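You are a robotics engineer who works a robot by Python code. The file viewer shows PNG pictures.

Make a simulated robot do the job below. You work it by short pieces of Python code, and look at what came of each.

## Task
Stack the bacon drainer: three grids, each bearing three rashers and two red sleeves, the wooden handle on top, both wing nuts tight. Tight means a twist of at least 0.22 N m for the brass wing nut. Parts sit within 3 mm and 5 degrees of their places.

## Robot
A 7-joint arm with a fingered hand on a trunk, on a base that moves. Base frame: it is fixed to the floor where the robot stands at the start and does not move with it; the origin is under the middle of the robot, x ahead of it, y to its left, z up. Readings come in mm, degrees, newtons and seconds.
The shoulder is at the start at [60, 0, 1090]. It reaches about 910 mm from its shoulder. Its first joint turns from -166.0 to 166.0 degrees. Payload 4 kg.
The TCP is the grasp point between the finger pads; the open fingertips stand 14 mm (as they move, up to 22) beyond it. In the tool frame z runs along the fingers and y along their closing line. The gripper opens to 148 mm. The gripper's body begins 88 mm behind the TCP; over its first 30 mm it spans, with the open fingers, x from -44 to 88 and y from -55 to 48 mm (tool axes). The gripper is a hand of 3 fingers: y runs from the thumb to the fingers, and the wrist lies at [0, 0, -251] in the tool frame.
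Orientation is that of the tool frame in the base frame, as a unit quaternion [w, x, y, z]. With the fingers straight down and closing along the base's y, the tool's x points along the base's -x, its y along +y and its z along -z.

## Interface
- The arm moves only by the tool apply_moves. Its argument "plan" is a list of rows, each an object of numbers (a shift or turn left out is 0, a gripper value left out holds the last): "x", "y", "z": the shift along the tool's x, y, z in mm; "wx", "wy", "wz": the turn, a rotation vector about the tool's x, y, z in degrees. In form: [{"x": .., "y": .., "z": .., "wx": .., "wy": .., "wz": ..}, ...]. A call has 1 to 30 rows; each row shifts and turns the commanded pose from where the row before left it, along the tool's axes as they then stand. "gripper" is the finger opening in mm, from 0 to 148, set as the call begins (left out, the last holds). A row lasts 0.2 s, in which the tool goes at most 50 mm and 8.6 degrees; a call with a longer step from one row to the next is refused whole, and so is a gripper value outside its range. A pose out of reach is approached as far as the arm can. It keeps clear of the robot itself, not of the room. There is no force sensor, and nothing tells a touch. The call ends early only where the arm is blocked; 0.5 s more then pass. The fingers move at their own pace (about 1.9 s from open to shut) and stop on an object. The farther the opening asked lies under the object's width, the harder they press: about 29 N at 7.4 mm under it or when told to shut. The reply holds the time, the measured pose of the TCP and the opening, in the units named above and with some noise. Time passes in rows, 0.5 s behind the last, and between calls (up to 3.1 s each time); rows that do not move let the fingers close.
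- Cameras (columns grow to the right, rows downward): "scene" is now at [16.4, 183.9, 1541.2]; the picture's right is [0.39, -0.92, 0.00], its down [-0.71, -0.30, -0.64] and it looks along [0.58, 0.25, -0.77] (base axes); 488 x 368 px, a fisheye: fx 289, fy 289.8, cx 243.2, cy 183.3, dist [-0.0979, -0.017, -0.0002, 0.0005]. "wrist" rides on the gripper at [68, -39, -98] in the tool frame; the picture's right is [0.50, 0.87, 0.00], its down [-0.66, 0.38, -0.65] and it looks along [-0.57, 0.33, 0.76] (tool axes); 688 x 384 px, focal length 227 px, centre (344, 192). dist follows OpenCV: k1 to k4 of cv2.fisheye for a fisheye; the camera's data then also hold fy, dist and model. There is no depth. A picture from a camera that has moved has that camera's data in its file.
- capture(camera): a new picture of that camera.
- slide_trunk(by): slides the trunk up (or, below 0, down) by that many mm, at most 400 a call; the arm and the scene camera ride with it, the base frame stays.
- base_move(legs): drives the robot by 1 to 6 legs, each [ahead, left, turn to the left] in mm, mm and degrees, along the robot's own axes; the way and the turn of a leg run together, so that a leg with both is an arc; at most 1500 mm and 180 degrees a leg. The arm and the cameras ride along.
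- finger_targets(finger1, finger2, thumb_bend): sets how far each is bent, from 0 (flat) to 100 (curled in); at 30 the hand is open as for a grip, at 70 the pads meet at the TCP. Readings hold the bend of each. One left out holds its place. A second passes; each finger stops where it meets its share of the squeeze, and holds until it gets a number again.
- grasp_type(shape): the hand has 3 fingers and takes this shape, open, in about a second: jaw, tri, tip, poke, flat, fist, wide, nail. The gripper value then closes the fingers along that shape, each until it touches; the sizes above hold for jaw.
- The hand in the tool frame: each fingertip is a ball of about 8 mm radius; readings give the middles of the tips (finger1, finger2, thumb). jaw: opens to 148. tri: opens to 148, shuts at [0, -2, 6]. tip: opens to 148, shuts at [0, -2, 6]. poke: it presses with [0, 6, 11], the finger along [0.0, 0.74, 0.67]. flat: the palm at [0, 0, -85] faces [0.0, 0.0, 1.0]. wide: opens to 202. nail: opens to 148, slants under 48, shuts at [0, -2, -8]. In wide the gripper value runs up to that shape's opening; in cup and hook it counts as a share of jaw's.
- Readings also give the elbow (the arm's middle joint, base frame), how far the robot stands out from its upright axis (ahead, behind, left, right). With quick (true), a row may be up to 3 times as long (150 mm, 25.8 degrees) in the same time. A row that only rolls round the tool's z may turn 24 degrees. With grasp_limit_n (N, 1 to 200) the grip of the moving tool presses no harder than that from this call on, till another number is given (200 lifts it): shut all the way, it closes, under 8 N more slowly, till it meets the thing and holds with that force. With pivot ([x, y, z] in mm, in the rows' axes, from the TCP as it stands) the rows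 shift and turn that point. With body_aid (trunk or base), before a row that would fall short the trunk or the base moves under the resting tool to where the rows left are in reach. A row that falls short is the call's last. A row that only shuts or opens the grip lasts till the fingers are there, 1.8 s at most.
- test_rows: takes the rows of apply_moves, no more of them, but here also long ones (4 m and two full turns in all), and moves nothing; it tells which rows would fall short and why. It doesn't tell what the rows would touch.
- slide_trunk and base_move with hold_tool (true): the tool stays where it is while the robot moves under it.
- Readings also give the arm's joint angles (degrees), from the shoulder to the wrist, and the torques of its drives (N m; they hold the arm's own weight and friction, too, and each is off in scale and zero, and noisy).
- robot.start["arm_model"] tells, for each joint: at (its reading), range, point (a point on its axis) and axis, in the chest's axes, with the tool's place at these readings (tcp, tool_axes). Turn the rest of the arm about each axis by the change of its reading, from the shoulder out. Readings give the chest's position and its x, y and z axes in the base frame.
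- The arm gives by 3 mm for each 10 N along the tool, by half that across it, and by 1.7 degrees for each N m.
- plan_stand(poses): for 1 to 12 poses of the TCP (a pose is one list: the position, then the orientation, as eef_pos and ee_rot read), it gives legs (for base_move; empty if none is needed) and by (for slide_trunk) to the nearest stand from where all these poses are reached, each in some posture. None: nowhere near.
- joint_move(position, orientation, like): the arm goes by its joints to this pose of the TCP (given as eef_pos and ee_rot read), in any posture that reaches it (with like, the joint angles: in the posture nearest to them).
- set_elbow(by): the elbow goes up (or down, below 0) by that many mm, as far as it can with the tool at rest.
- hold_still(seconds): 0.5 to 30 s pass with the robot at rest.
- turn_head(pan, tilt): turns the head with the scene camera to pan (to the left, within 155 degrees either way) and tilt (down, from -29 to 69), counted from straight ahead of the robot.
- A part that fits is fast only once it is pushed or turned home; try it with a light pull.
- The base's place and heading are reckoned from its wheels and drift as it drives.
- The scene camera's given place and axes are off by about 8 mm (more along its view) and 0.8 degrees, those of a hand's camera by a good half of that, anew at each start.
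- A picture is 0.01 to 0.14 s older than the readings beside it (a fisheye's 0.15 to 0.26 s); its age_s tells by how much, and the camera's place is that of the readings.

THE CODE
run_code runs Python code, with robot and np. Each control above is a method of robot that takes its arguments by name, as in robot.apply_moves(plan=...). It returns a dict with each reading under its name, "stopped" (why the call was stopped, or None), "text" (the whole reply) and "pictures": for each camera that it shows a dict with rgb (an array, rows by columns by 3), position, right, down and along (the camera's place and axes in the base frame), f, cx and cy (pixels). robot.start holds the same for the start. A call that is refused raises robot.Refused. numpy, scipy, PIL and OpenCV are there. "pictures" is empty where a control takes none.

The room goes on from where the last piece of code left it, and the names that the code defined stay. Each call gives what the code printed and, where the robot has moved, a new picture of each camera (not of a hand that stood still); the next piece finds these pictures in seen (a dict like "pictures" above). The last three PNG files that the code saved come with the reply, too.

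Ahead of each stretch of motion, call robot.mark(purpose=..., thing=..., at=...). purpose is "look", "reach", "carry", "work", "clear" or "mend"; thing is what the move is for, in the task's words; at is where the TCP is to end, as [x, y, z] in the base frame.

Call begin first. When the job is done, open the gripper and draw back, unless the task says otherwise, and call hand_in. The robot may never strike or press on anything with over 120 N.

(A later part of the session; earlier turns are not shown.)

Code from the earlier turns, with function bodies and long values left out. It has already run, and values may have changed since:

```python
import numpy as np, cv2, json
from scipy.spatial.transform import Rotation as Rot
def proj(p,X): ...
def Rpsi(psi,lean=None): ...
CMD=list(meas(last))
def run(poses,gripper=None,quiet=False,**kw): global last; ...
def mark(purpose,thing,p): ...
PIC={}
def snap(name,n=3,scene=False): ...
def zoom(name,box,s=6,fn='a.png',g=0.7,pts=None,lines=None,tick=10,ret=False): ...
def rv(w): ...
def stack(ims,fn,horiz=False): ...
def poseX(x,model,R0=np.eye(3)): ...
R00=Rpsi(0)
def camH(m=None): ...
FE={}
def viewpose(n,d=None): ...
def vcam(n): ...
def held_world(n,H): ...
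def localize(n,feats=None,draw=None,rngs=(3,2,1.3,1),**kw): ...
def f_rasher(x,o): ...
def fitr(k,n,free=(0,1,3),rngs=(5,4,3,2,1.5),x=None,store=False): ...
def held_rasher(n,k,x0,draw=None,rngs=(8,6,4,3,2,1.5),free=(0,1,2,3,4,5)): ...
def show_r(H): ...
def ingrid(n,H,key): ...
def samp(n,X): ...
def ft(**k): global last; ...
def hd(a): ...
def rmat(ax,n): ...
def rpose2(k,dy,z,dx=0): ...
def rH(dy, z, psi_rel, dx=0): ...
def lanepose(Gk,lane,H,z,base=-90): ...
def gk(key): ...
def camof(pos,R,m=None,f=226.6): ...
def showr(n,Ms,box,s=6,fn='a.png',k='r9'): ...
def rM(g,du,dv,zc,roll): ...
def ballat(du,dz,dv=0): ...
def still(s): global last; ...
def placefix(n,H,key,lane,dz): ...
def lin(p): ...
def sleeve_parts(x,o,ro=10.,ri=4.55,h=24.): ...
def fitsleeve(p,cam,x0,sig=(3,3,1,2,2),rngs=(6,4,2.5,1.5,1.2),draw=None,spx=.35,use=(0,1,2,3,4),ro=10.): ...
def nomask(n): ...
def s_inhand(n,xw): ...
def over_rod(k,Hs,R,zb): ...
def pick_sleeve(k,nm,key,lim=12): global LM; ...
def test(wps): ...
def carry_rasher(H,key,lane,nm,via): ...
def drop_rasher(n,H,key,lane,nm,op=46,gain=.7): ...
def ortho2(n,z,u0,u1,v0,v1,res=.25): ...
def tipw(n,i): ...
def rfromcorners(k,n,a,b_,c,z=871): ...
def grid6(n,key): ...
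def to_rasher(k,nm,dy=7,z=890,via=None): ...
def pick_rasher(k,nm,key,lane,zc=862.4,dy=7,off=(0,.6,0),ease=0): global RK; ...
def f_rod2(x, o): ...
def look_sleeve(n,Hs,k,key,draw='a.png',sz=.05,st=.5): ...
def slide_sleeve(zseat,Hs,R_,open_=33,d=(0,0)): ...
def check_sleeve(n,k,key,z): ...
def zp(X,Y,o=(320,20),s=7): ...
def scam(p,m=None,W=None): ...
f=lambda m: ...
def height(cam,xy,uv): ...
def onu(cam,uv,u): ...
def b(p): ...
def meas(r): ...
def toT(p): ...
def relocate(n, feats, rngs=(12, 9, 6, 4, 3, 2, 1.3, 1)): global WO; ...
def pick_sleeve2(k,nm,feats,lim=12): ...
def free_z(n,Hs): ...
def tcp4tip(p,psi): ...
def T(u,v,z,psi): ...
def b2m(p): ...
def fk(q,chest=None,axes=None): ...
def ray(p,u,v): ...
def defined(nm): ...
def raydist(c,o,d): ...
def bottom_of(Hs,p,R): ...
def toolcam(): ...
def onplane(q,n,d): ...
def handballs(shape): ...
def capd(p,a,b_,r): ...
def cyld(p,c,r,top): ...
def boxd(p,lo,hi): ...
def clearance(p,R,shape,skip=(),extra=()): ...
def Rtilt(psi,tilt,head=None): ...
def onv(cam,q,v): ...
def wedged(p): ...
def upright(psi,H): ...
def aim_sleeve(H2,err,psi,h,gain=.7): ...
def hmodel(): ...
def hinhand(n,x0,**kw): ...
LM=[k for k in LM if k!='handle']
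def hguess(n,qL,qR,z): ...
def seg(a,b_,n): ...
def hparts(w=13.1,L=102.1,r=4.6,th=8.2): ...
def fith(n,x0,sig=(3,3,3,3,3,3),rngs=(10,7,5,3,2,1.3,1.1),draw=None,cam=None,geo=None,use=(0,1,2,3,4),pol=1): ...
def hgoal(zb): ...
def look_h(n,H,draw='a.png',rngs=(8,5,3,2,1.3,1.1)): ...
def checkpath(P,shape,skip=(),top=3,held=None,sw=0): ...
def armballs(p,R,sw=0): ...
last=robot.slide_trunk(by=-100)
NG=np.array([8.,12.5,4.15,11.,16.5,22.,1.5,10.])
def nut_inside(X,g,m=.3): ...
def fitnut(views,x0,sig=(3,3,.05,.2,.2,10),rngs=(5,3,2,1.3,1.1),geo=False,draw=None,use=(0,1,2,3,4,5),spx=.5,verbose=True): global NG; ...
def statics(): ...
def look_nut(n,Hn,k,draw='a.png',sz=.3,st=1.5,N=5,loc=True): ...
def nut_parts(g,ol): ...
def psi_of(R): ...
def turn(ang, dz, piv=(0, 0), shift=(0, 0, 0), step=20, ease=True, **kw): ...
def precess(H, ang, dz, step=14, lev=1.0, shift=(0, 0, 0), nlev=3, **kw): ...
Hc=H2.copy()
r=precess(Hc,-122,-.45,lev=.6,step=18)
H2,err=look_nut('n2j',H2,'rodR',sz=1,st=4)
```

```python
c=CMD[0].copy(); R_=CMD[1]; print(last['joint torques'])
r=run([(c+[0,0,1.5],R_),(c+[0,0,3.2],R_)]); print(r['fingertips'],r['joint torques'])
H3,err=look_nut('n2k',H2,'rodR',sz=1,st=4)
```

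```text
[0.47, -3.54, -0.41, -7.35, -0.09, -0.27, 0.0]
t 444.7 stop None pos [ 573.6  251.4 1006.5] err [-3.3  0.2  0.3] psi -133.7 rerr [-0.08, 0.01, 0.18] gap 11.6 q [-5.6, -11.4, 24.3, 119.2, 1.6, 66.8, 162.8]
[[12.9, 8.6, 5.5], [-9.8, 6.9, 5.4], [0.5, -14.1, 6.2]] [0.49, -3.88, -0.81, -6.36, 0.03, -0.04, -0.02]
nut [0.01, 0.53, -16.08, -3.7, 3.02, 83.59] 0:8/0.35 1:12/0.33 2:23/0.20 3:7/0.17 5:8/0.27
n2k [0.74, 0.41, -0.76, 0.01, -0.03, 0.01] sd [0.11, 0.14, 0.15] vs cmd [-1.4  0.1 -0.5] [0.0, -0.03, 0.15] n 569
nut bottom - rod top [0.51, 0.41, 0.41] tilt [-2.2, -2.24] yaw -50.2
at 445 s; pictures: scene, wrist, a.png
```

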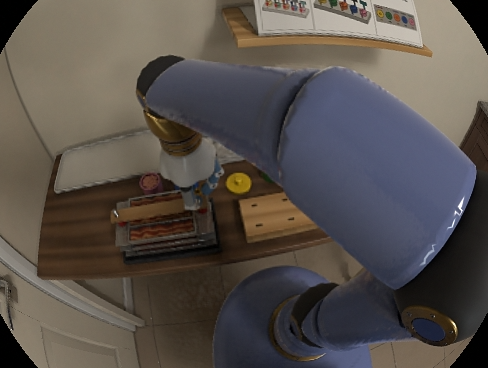

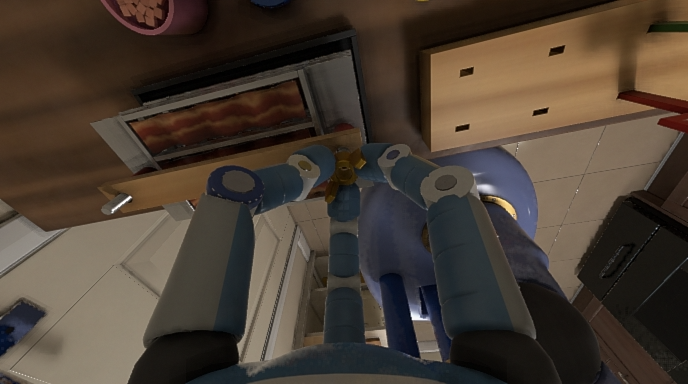

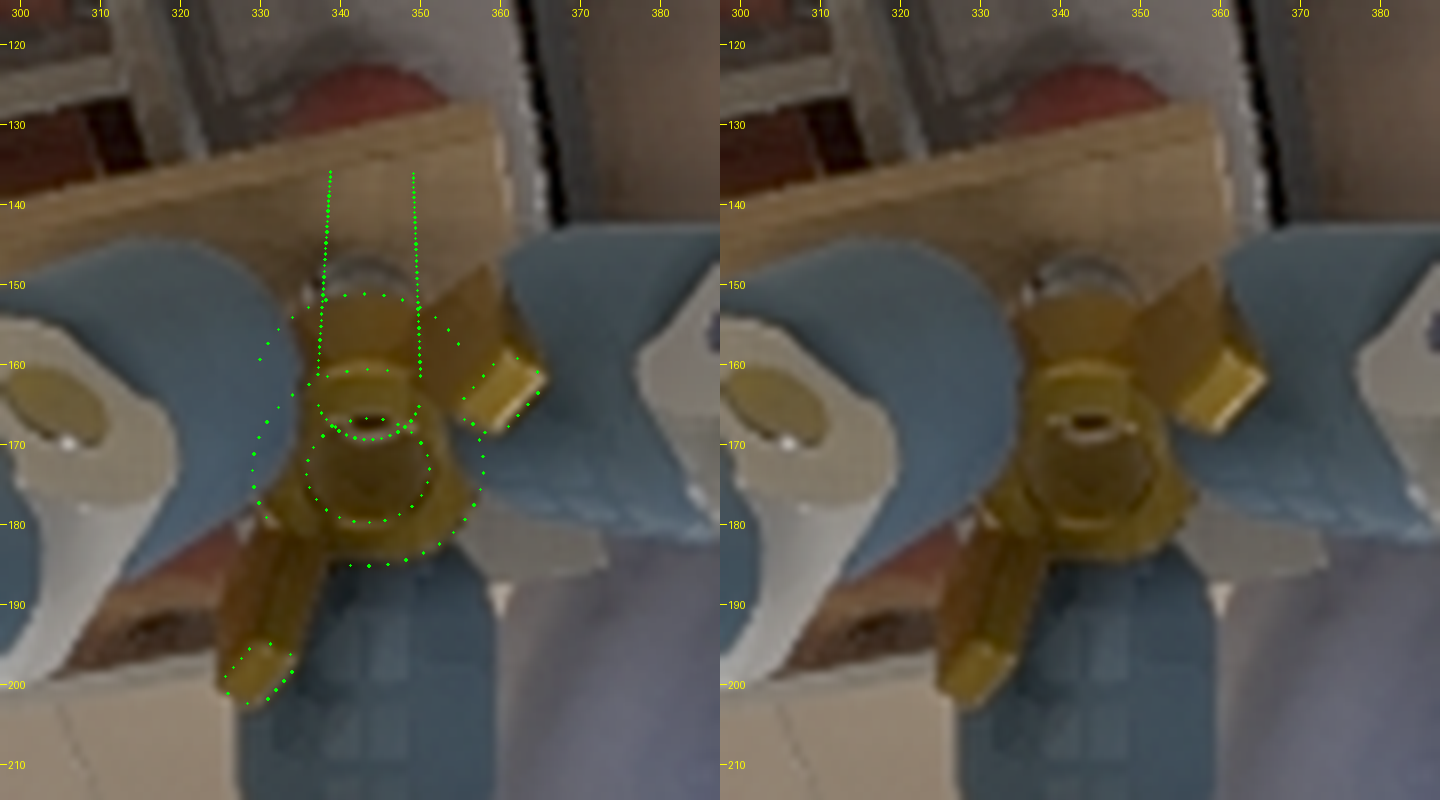

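```python
Hb=fitnut([(nomask('n2k'),camH())],[-.45,1.45,-14.7,-3.7,3,83.6],sig=(3,3,.03,4,4,5),rngs=(2,1.5,1.2,1.1),use=(0,1,2,3,5))
M=held_world('n2k',Hb); err=M[:3,3]-FE['rodR']['x'][:3]; print(err,np.degrees(M[:2,2]))
mark('mend','brass wing nut',CMD[0])
r=precess(Hb,322,0,step=24,lev=1,shift=(-err[0]*.8,-err[1]*.8,.5)); print(r['fingertips'],r['joint torques'])
H2,err=look_nut('n2l',Hb,'rodR',sz=.03,st=4)
```

```text
nut [-0.02, 1.92, -14.7, -3.91, 1.2, 83.71] 0:17/0.19 1:15/0.38 2:23/0.30 3:7/0.26 5:6/0.35
[ 1.4 -0.5  1.9] [-1.9 -0.6]
t 448.3 stop None pos [ 576.1  252.7 1006.9] err [-1.7 -0.1  0.1] psi -171.9 rerr [-0.17, -0.07, 0.11] gap 11.6 q [-29.6, -6.8, 4.2, 115.8, -3.5, 71.1, -153.4]
[[12.9, 8.6, 5.5], [-9.8, 6.9, 5.4], [0.5, -14.1, 6.2]] [0.04, -5.95, 0.29, -6.38, -0.15, -0.05, 0.05]
nut [-0.67, 1.63, -14.7, -2.76, 1.86, 84.65] 0:8/0.31 1:9/0.63 2:20/0.12 3:6/0.09 5:9/0.05
n2l [-0.51, 0.37, -0.49, -0.01, 0.06, -0.06] sd [0.13, 0.15, 0.18] vs cmd [-1.2  0.3 -0.1] [-0.1, 0.01, 0.0] n 267
nut bottom - rod top [1.05, 0.42, 2.79] tilt [-1.15, 0.33] yaw -87.3
at 448 s; pictures: scene, wrist, a.png
```

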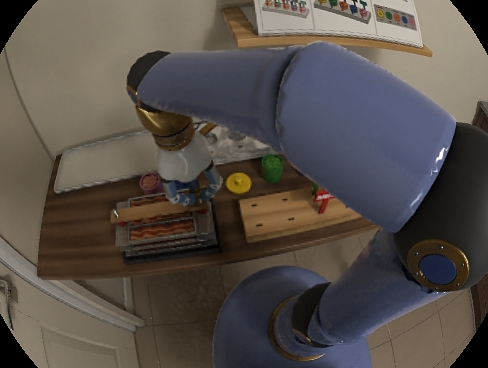

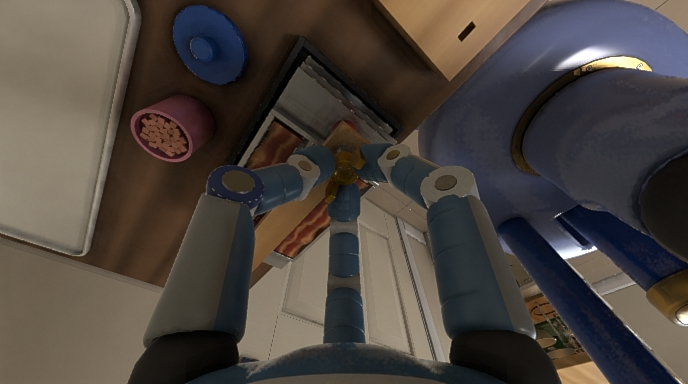

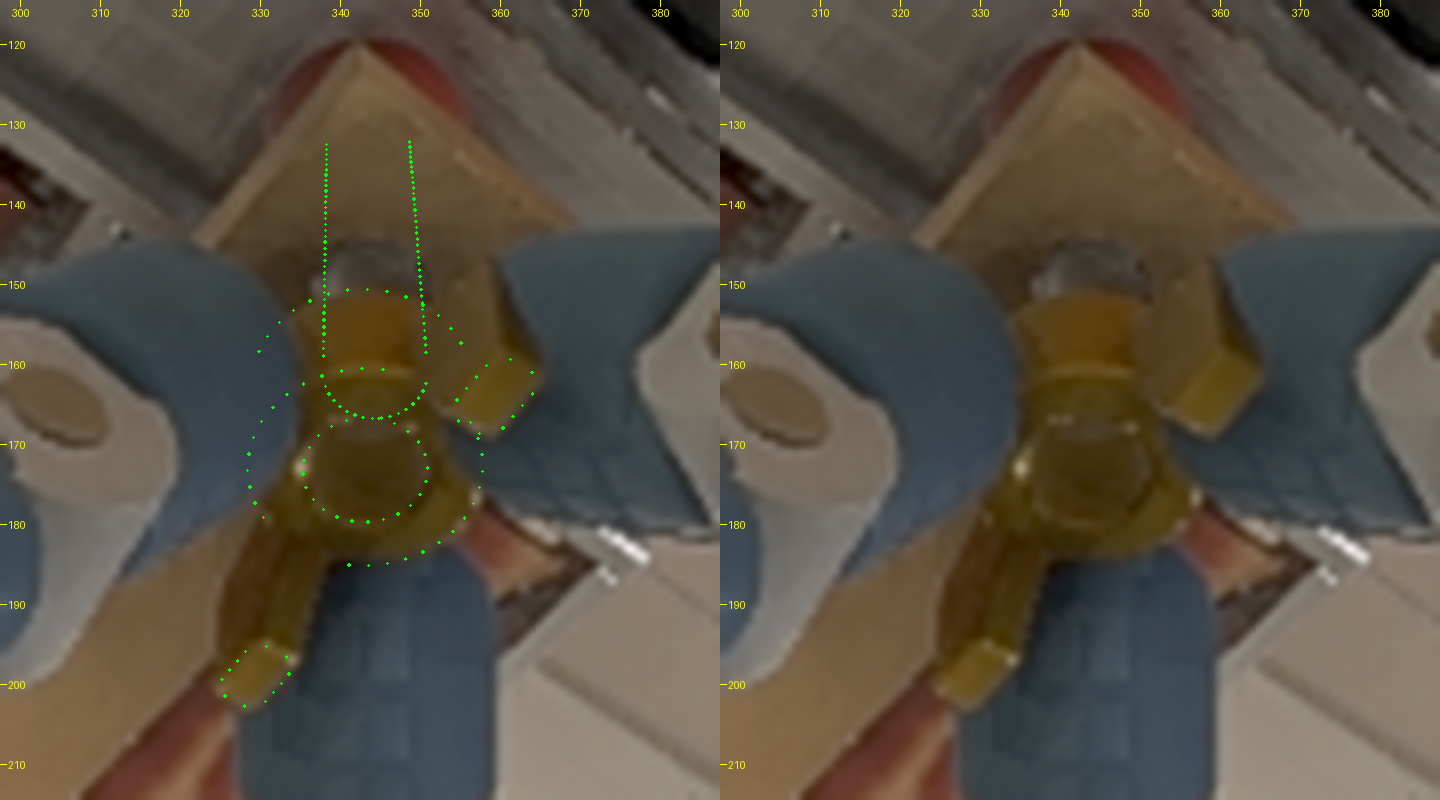

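```python
c=CMD[0].copy(); R_=CMD[1]
r=run([(c+[-.85,-.3,-1.9],R_)]); print(r['joint torques'])
H2,err=look_nut('n2m',H2,'rodR',sz=.03,st=4)
```

```text
t 448.7 stop None pos [ 576.   252.1 1004.7] err [-1.  -0.4 -0.2] psi -172.0 rerr [-0.16, -0.07, -0.05] gap 11.6 q [-29.6, -6.8, 4.2, 116.1, -3.5, 70.7, -153.1]
[0.32, -5.43, 0.1, -6.6, -0.06, -0.03, 0.06]
nut [-0.68, 1.37, -14.7, -2.72, 2.06, 84.79] 0:8/0.57 1:11/0.51 2:20/0.10 3:7/0.19 5:11/0.15
n2m [0.02, 0.6, -0.45, 0.17, -0.02, -0.03] sd [0.12, 0.13, 0.19] vs cmd [-0.8 -0.1 -1. ] [0.1, -0.1, -0.07] n 312
nut bottom - rod top [0.63, 0.03, 0.01] tilt [-1.41, 0.02] yaw -87.2
at 449 s; pictures: scene, wrist, a.png
```

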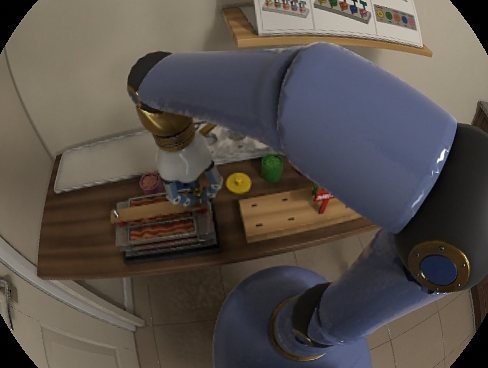

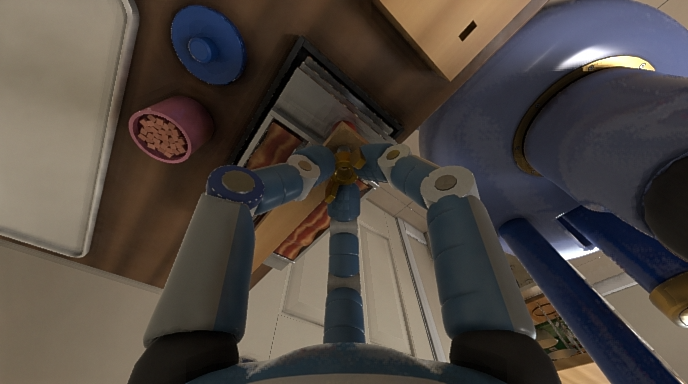

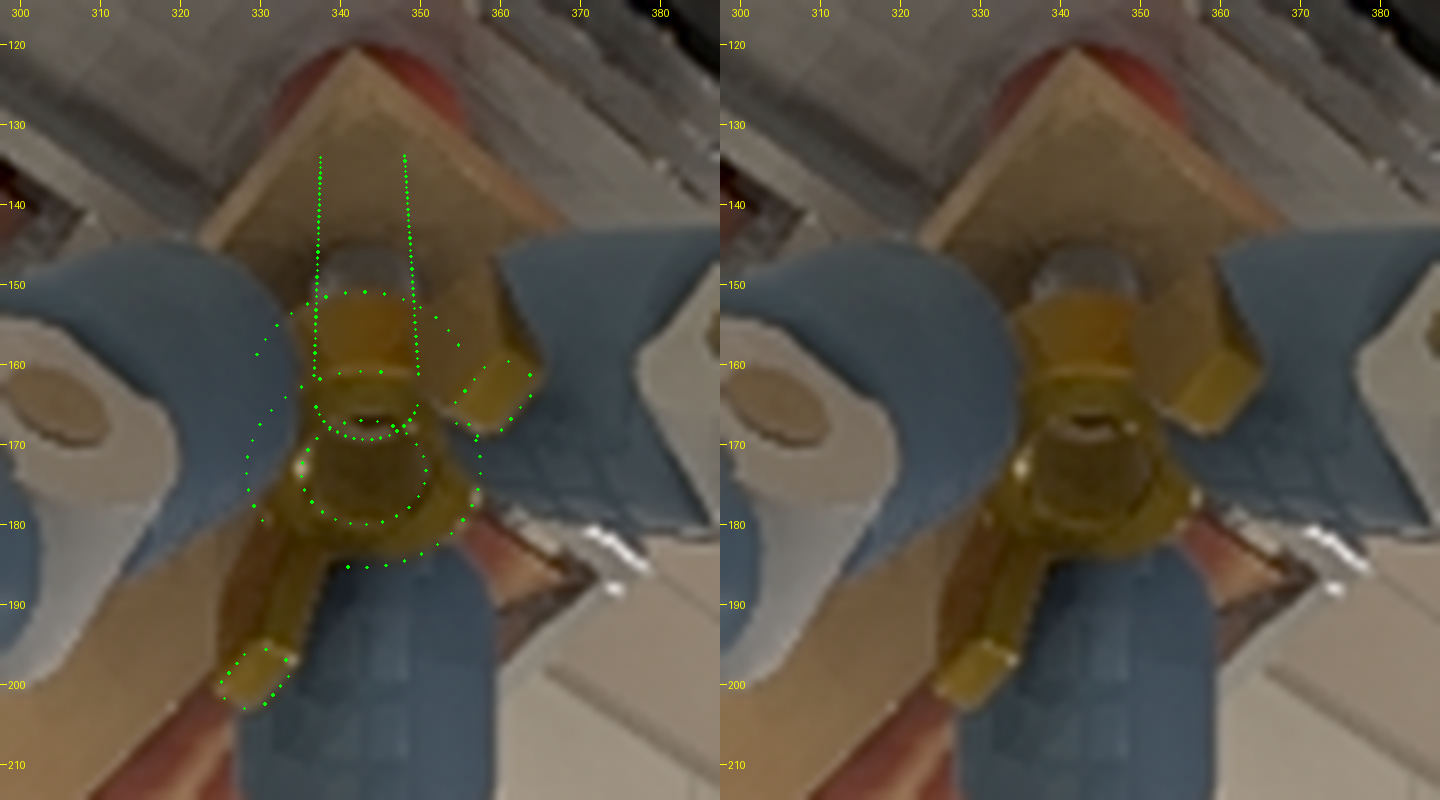

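```python
c=CMD[0].copy()
r=run([(c+[-.5,0,-.3],R_),(c+[-.5,0,-1.4],R_),(c+[-.5,0,-2.6],R_)]); print(r['joint torques'],r['fingertips'])
H2,err=look_nut('n2n',H2,'rodR',sz=.03,st=4)
```

```text
t 449.6 stop None pos [ 575.2  253.  1001.6] err [-1.2  0.4 -0.7] psi -172.1 rerr [-0.0, -0.09, -0.15] gap 11.7 q [-29.6, -6.9, 4.3, 116.7, -3.5, 70.2, -153.0]
[0.14, -5.74, 0.17, -6.34, -0.09, 0.06, 0.03] [[12.9, 8.6, 5.5], [-9.8, 6.9, 5.4], [0.5, -14.1, 6.2]]
nut [-0.85, 1.81, -14.7, -2.37, 2.18, 84.52] 0:17/0.20 1:10/0.35 2:24/0.19 3:7/0.14 5:9/0.04
n2n [-0.51, 0.09, -0.17, 0.01, 0.03, -0.03] sd [0.12, 0.15, 0.18] vs cmd [-1.2  0.2 -0.4] [-0.02, -0.07, -0.15] n 261
nut bottom - rod top [-0.15, -0.13, -1.97] tilt [-1.7, 0.25] yaw -87.6
at 450 s; pictures: scene, wrist, a.png
```

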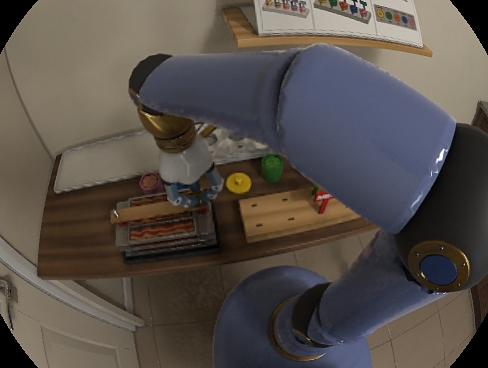

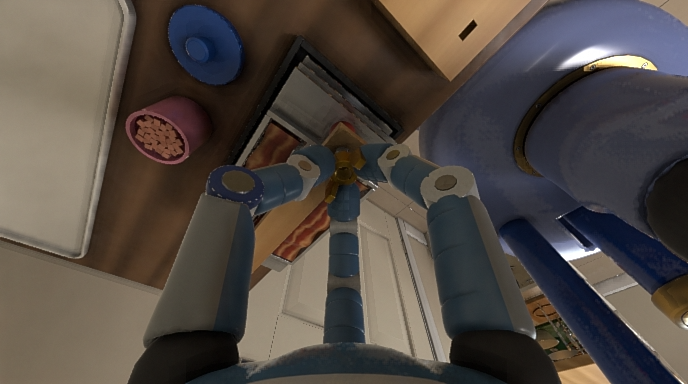

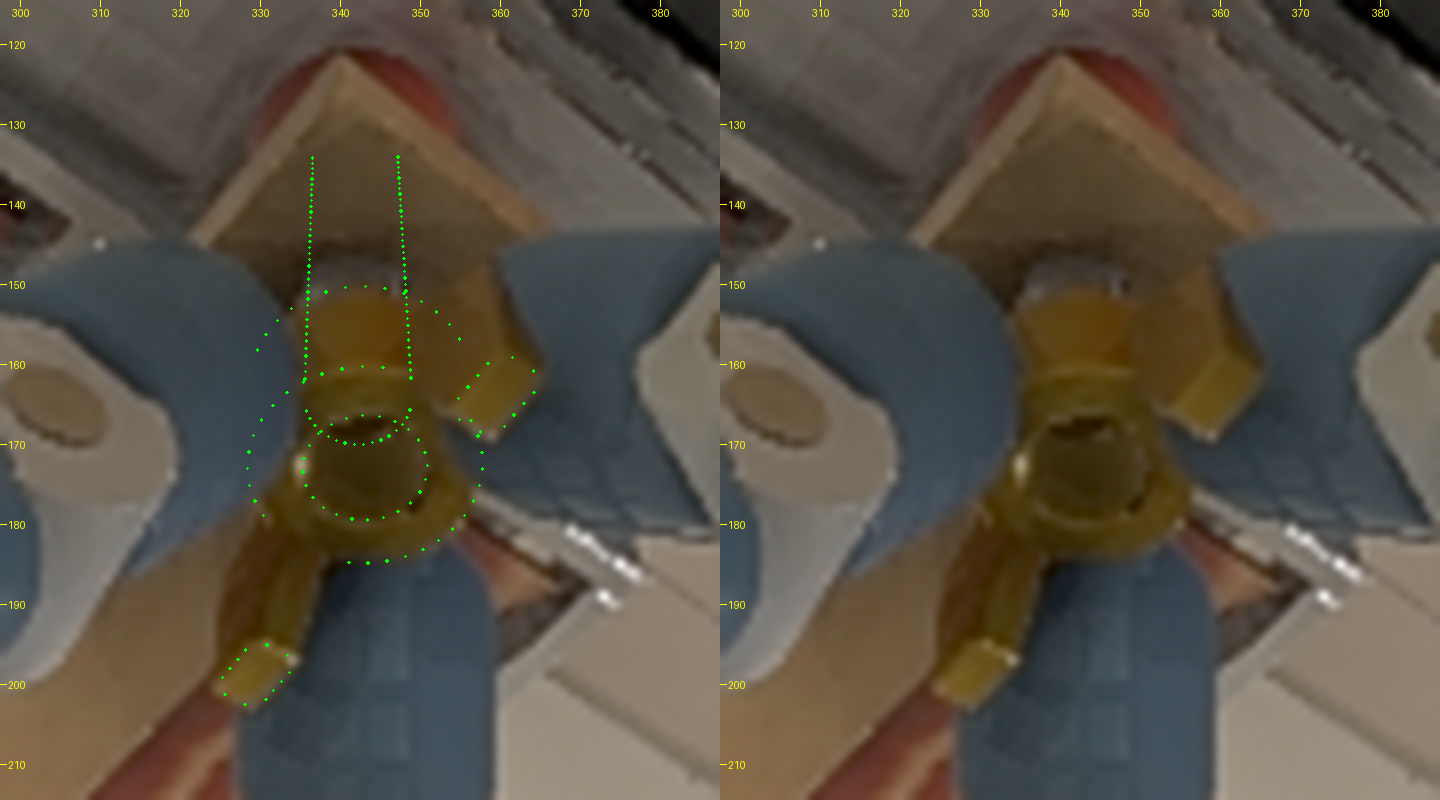

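```python
c=CMD[0].copy()
r=run([(c+[0,0,-1],R_),(c+[0,0,-2.1],R_)]); print(r['joint torques'],r['fingertips'])
H2,err=look_nut('n2o',H2,'rodR',sz=.03,st=4)
```

```text
t 450.5 stop None pos [ 574.2  253.3 1001.4] err [-2.3  0.8  1.2] psi -172.1 rerr [-0.0, -0.09, -0.15] gap 11.7 q [-29.6, -6.9, 4.2, 117.0, -3.5, 69.8, -153.1]
[0.75, -5.84, -0.37, -5.99, -0.14, 0.19, -0.01] [[12.9, 8.6, 5.5], [-9.8, 6.9, 5.4], [0.5, -14.1, 6.2]]
nut [-0.81, 2.06, -14.7, -1.91, 1.54, 84.84] 0:20/0.23 1:13/0.30 2:22/0.18 3:3/0.47 5:9/0.16
n2o [0.19, 0.05, -0.78, 0.04, -0.02, -0.05] sd [0.12, 0.15, 0.19] vs cmd [-1.3 -0.2 -0.4] [0.02, -0.08, -0.15] n 285
nut bottom - rod top [-0.16, -0.76, -4.08] tilt [-1.65, 0.94] yaw -87.3
at 450 s; pictures: scene, wrist, a.png
```

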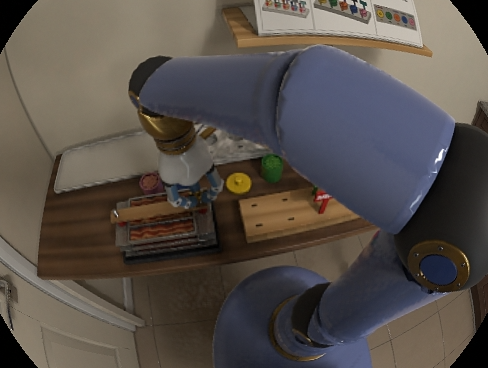

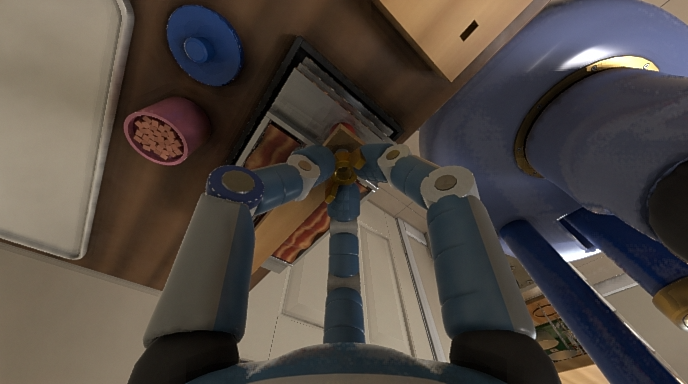

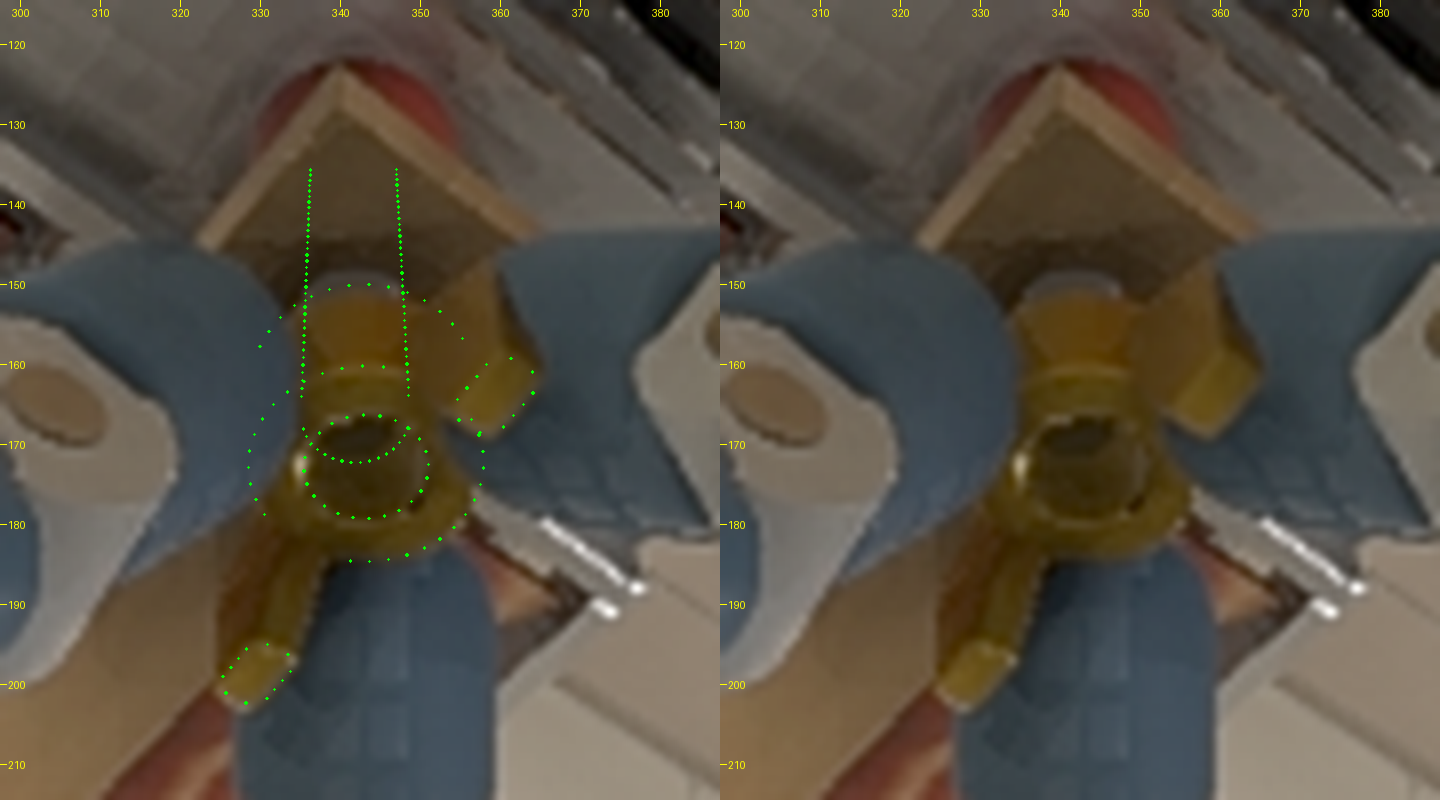

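```python
c=CMD[0].copy()
r=run([(c+[0,.2,-1.5],R_),(c+[0,.3,-3],R_)]); print(r['joint torques'],r['fingertips'])
H2,err=look_nut('n2p',H2,'rodR',sz=.03,st=4)
```

```text
t 451.2 stop None pos [573.5 251.6 997.9] err [-2.9 -1.3  0.7] psi -172.2 rerr [-0.16, -0.08, -0.21] gap 11.7 q [-29.6, -6.7, 4.3, 117.4, -3.6, 69.3, -153.0]
[0.25, -5.22, 0.03, -6.3, -0.07, -0.04, 0.02] [[12.9, 8.6, 5.5], [-9.8, 6.9, 5.4], [0.5, -14.1, 6.2]]
nut [-0.67, 2.0, -14.71, -2.24, 1.02, 84.72] 0:19/0.22 1:9/0.25 2:21/0.13 3:8/0.25 5:10/0.23
n2p [0.6, 0.43, -0.69, 0.06, -0.0, -0.04] sd [0.11, 0.15, 0.18] vs cmd [-1.2 -0.4 -0.2] [-0.04, -0.06, -0.18] n 276
nut bottom - rod top [-0.3, -0.62, -6.87] tilt [-1.1, 1.17] yaw -87.5
at 451 s; pictures: scene, wrist, a.png
```

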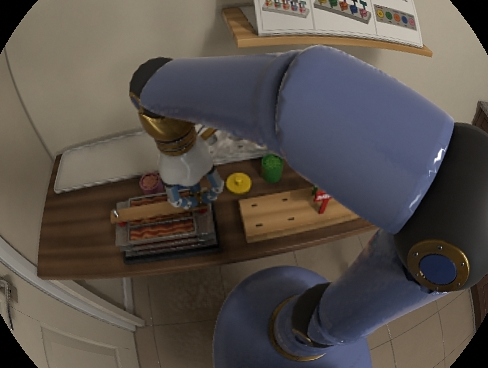

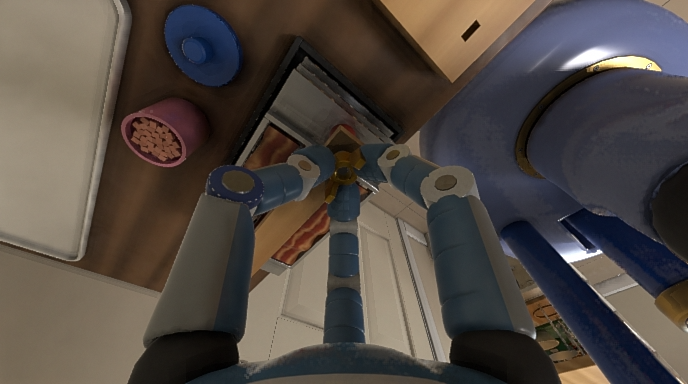

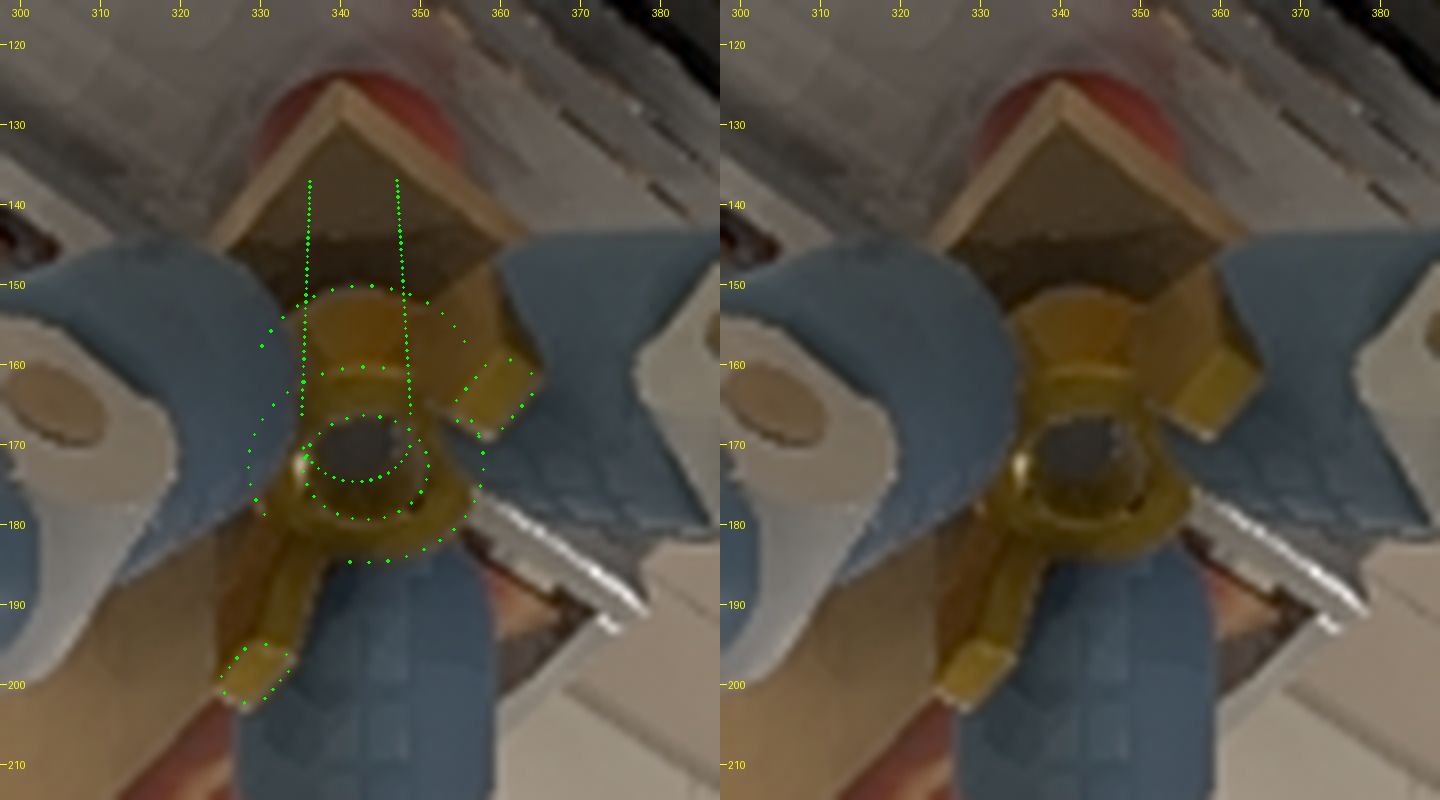

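```python
c=CMD[0].copy()
r=run([(c+[.1,.2,-2],R_),(c+[.2,.3,-4],R_)]); print(r['joint torques'],r['fingertips'])
H2,err=look_nut('n2q',H2,'rodR',sz=.03,st=4)
```

```text
t 451.9 stop None pos [575.1 252.4 992.3] err [-1.5 -0.8 -0.9] psi -172.2 rerr [-0.16, -0.08, -0.21] gap 11.8 q [-29.6, -6.4, 4.3, 118.0, -3.6, 68.4, -152.8]
[0.2, -5.15, 0.13, -6.65, -0.09, 0.11, 0.06] [[12.9, 8.6, 5.5], [-10.6, 6.5, 6.4], [0.5, -14.1, 6.2]]
nut [-0.68, 1.84, -14.71, -3.05, 1.09, 84.48] 0:12/0.25 1:13/0.33 2:22/0.12 3:8/0.26 5:8/0.25
n2q [0.03, 0.3, -0.54, 0.1, 0.0, -0.03] sd [0.11, 0.15, 0.18] vs cmd [-1.2 -0.4 -1.4] [0.01, -0.11, -0.17] n 278
nut bottom - rod top [-0.01, -0.12, -12.09] tilt [-0.63, 0.59] yaw -87.7
at 452 s; pictures: scene, wrist, a.png
```

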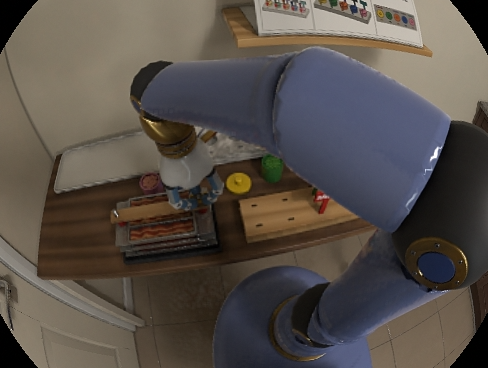

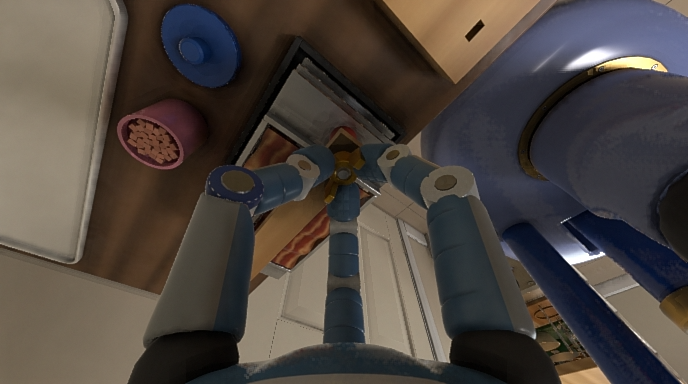

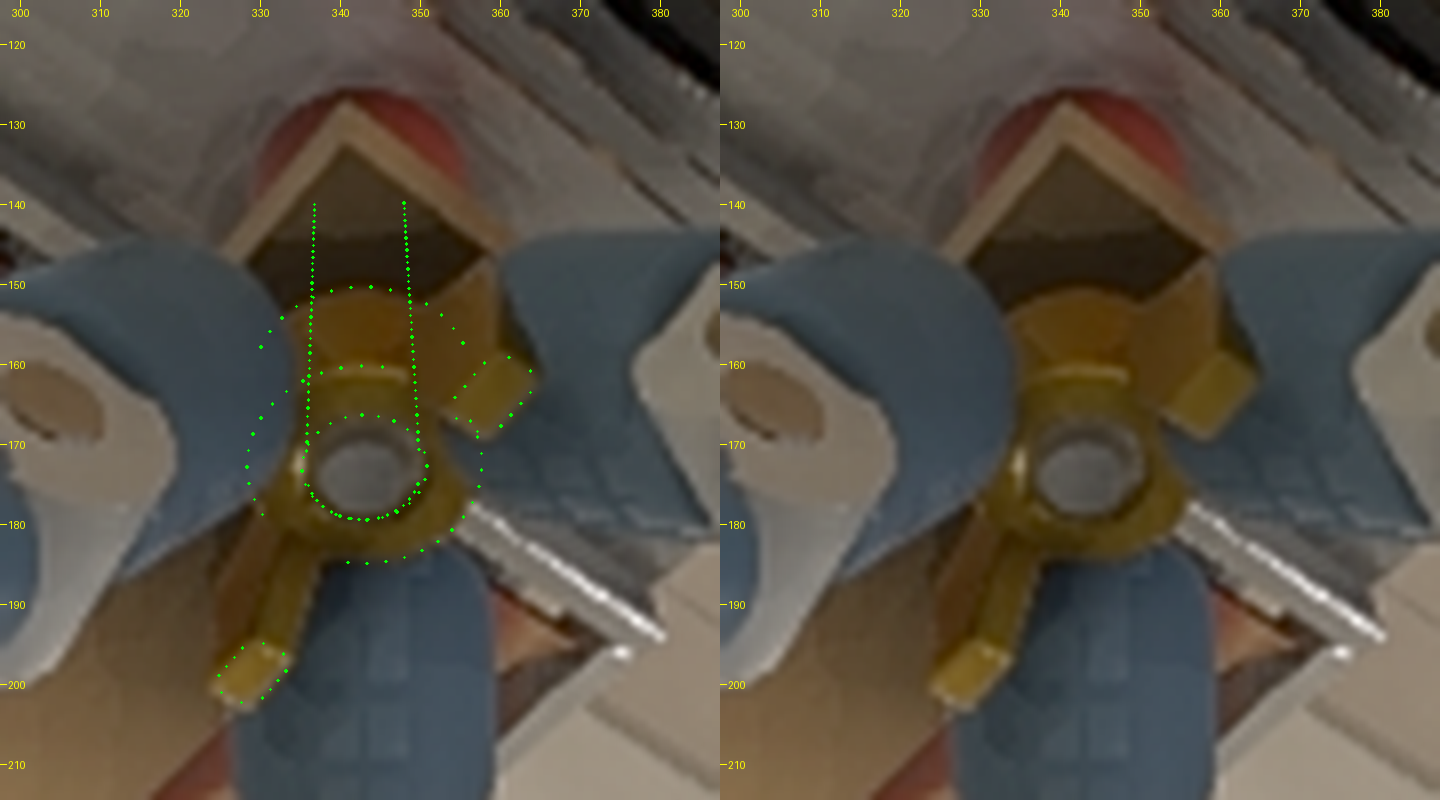

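```python
c=CMD[0].copy()
r=run([(c+[0,0,-1.5],R_),(c+[0,0,-3],R_)]); print(r['joint torques'],r['fingertips'])
H2,err=look_nut('n2r',H2,'rodR',sz=.03,st=4)
```

```text
t 452.6 stop None pos [575.  253.3 991.6] err [-1.7  0.2  1.4] psi -172.1 rerr [-0.09, -0.16, -0.15] gap 11.8 q [-29.6, -6.3, 4.3, 118.1, -3.7, 68.2, -152.8]
[0.19, -3.79, 0.26, -4.45, 0.11, -0.15, 0.06] [[12.9, 8.6, 5.5], [-11.1, 5.9, 5.7], [0.5, -14.1, 6.2]]
nut [-0.65, 1.27, -14.71, -2.9, 2.15, 84.18] 0:16/0.26 1:16/0.38 2:23/0.15 3:7/0.16 5:9/0.33
n2r [0.11, 0.1, -0.03, 0.05, -0.02, -0.03] sd [0.11, 0.14, 0.17] vs cmd [-1.1 -0.1  0.9] [-0.03, -0.14, -0.16] n 254
nut bottom - rod top [-0.01, 0.7, -12.8] tilt [-1.39, -0.02] yaw -87.9
at 453 s; pictures: scene, wrist, a.png
```

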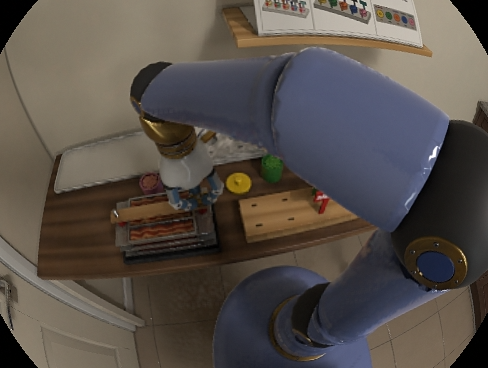

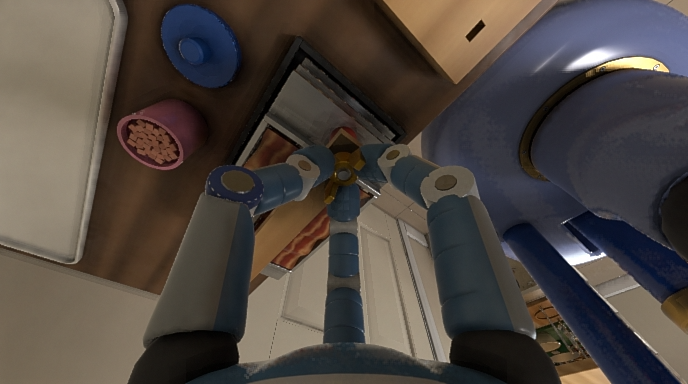

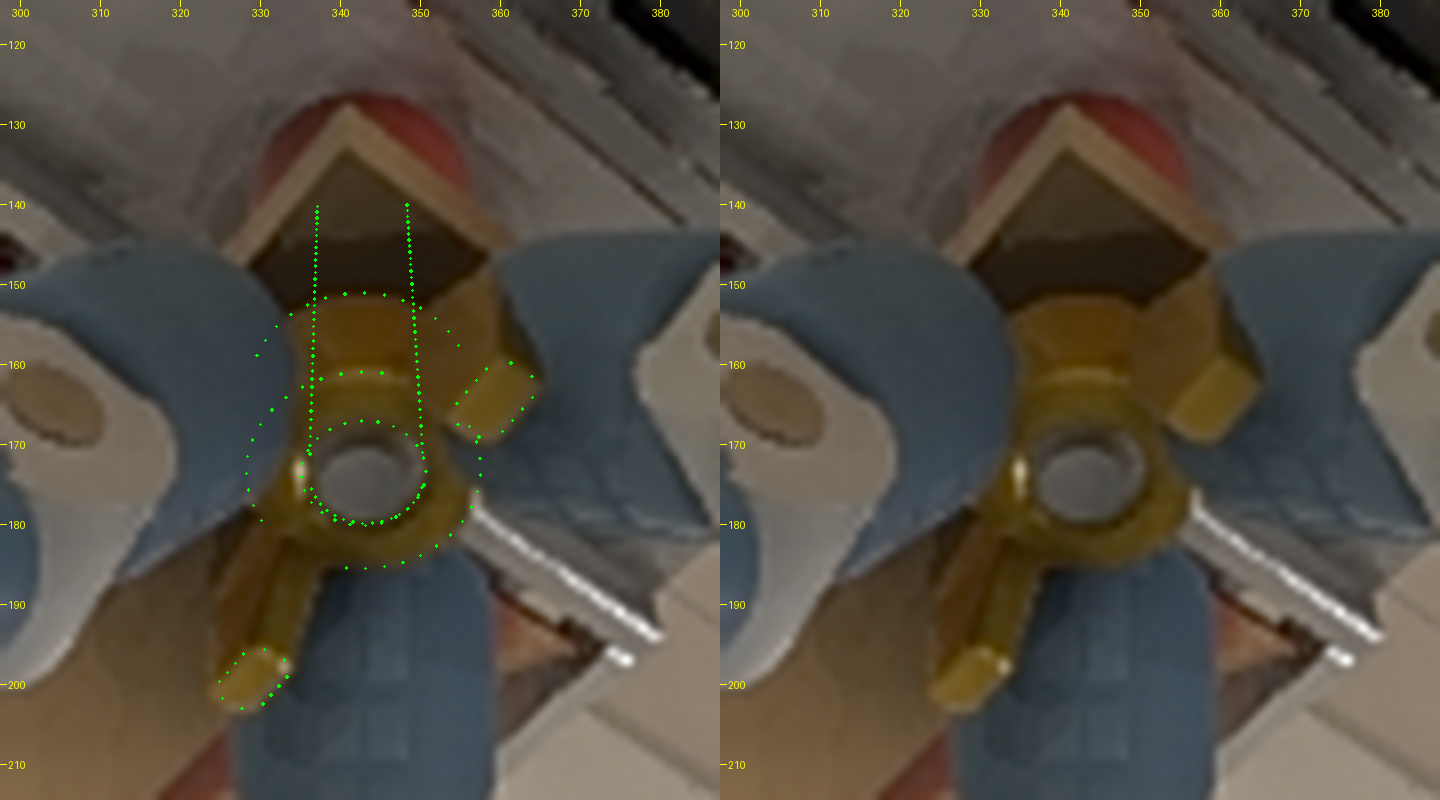

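```python
mark('work','brass wing nut',CMD[0])
Hc=H2.copy(); Hc[:3]=[-.7,1.8,-14.2]
r=precess(Hc,-315,0,step=23,lev=0); print(r['fingertips'],r['joint torques'])
H2,err=look_nut('n2s',H2,'rodR',sz=.03,st=4)
```

```text
t 456.2 stop None pos [574.  252.  990.8] err [-1.3  0.6  0.6] psi -127.1 rerr [0.06, 0.1, -0.12] gap 11.3 q [-5.8, -9.4, 24.4, 120.4, 1.5, 65.5, 156.3]
[[13.4, 7.7, 6.1], [-11.1, 5.4, 5.8], [0.5, -14.1, 6.2]] [-0.2, -3.82, -0.08, -6.2, 0.41, -0.23, -0.01]
nut [-0.52, 1.52, -14.71, -2.62, 1.29, 86.77] 0:24/0.24 1:16/0.31 2:18/0.08 3:7/0.09 5:9/0.16
n2s [-0.24, 0.16, -0.89, -0.08, 0.03, 0.03] sd [0.09, 0.18, 0.14] vs cmd [-1.   0.  -0.2] [-0.06, 0.1, -0.02] n 521
nut bottom - rod top [-0.23, 0.35, -13.9] tilt [-1.06, -0.04] yaw -40.2
at 456 s; pictures: scene, wrist, a.png
```

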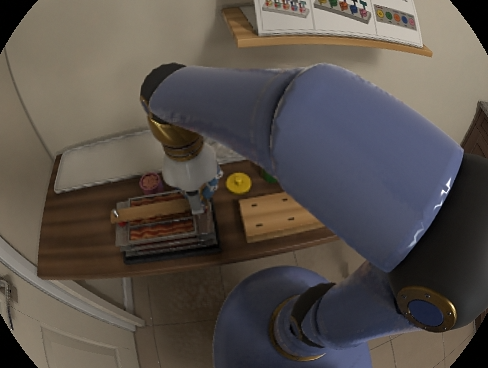

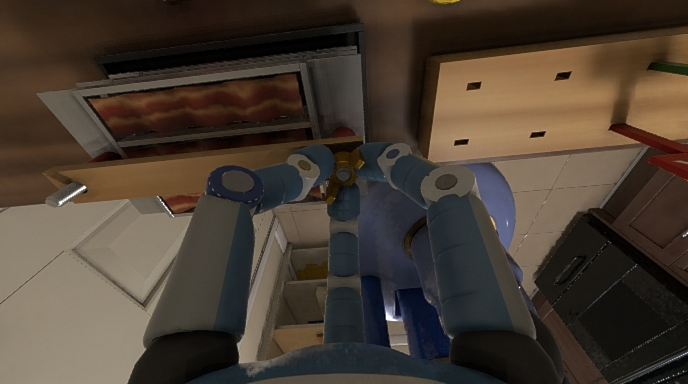

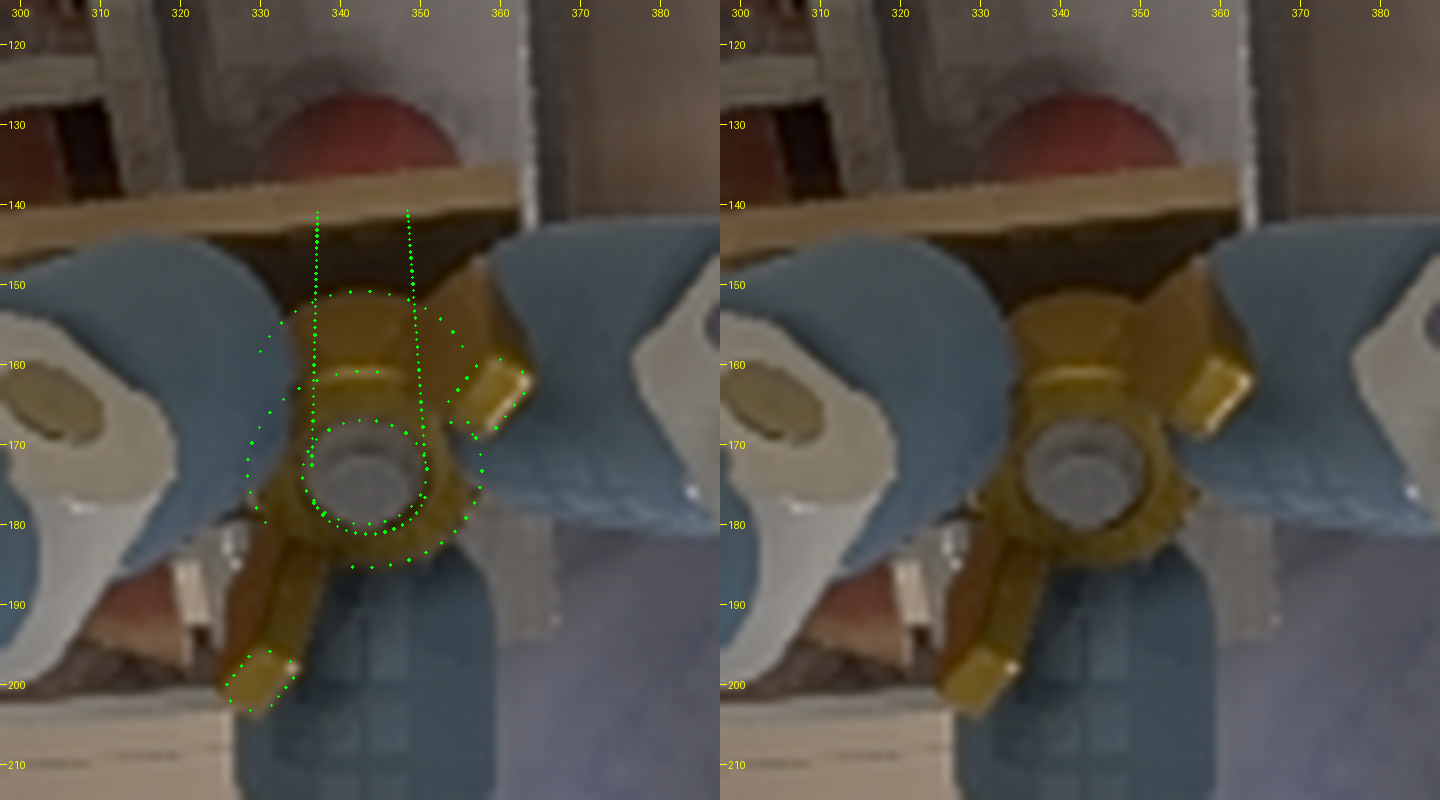

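```python
def roll(pos,ps_to,ps_from,gripper=None,lim=None,step=23.5,still=1,level=True):
    # one row for the fingers, then roll about the upright from ps_from to ps_to while going to pos
    c,R0=CMD[0].copy(),CMD[1].copy(); ang=ps_to-ps_from; n=max(1,int(np.ceil(abs(ang)/step+(.8 if abs(ang)>40 else 0)))); w=np.ones(n)
    if n>2: w[0]=.65; w[-1]=.55
    lean=Rot.from_matrix(R0@Rpsi(ps_from).T); L=rv([0,0,-ps_from])@lean.as_rotvec(); P=[(c,R0)]*(still if gripper is not None else 0)
    for t in np.cumsum(w)/w.sum():
        ps=ps_from+ang*t; k=max(0,1-t*2) if level else 1
        P.append((c+(np.array(pos)-c)*np.r_[[min(1,t*2)]*2,t],Rot.from_rotvec(rv([0,0,ps])@L*k).as_matrix()@Rpsi(ps)))
    kw={} if lim is None else dict(grasp_limit_n=lim)
    if np.linalg.norm(L)>1e-4 or np.linalg.norm((np.array(pos)-c)[:2])>.05: kw['quick']=True
    try: return run(P,gripper,**kw)
    except robot.Refused as e:
        print('refused:',str(e)[:200]); kw['quick']=True; return run(P,gripper,**kw)
def see_nut(n,k,z,yaw,draw='a.png',N=5):
    snap(n,N); PIC[n]['static']=statics(); localize(n,feats=LM+['G3','pink','H'],rngs=(3,2,1.3,1))
    x=fitnut([(nomask(n),vcam(n))],[*FE[k]['x'][:2],z,0,0,yaw],sig=(.25,.25,3,.3,.3,10),rngs=(4,3,2,1.3,1.1),use=(0,1,2,3,5))
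    pv=viewpose(n); print('depth %.2f  yaw in hand %.1f  tcp-rod'%(x[2]-FE[k]['x'][2],(x[5]-psi_of(pv[1]))%180),np.round(pv[0]-np.r_[FE[k]['x'][:2],x[2]],2).tolist())
    if draw:
        cam=vcam(n); ol=rv(x[3:]).T@(cam['position']-x[:3]); q=np.vstack([proj(cam,f_rod2(FE[k]['x'],cam['position'])[0][-14:])]+[proj(cam,poseX(x,P[:2])[0]) for P in nut_parts(NG,ol)[:4]])
        stack([zoom(n,(298,120,388,220),8,ret=True,pts=q),zoom(n,(298,120,388,220),8,ret=True)],draw,True)
    return x
ps=psi_of(CMD[1]); print(ps); yawN=-40.2
psA=yawN-90+300; AX=np.r_[FE['rodR']['x'][:2]+[1.1,0],989.3-13.9+15.2]
r=roll(AX,psA,ps,gripper=40,lim=8); print(r['fingertips'],r['joint torques'])
x=see_nut('n2t','rodR',975.4,yawN)
```

```text
-126.97365818825551
t 460.7 stop None pos [575.7 249.3 990.6] err [-2.3 -1.1  0. ] psi 169.9 rerr [0.1, 0.05, 0.09] gap 41.0 q [-27.4, -6.3, 2.9, 118.2, 0.5, 68.1, -140.0]
[[25.3, 14.4, 6.7], [-23.6, 14.0, 6.6], [0.1, -28.1, 6.6]] [0.35, -4.93, -0.09, -6.48, -0.02, -0.04, 0.01]
n2t [-0.4, 0.7, -0.94, -0.04, -0.0, 0.04] sd [0.1, 0.13, 0.18] vs cmd [-1.7 -0.2 -1. ] [0.02, 0.03, 0.12] n 446
nut [576.97, 250.33, 976.84, 0.58, 0.05, -39.94] 0:23/0.34 1:24/0.32 2:22/0.22 3:10/0.19 5:9/0.54
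depth -12.46  yaw in hand 150.1  tcp-rod [-0.63, -0.16, 12.78]
at 461 s; pictures: scene, wrist, a.png
```

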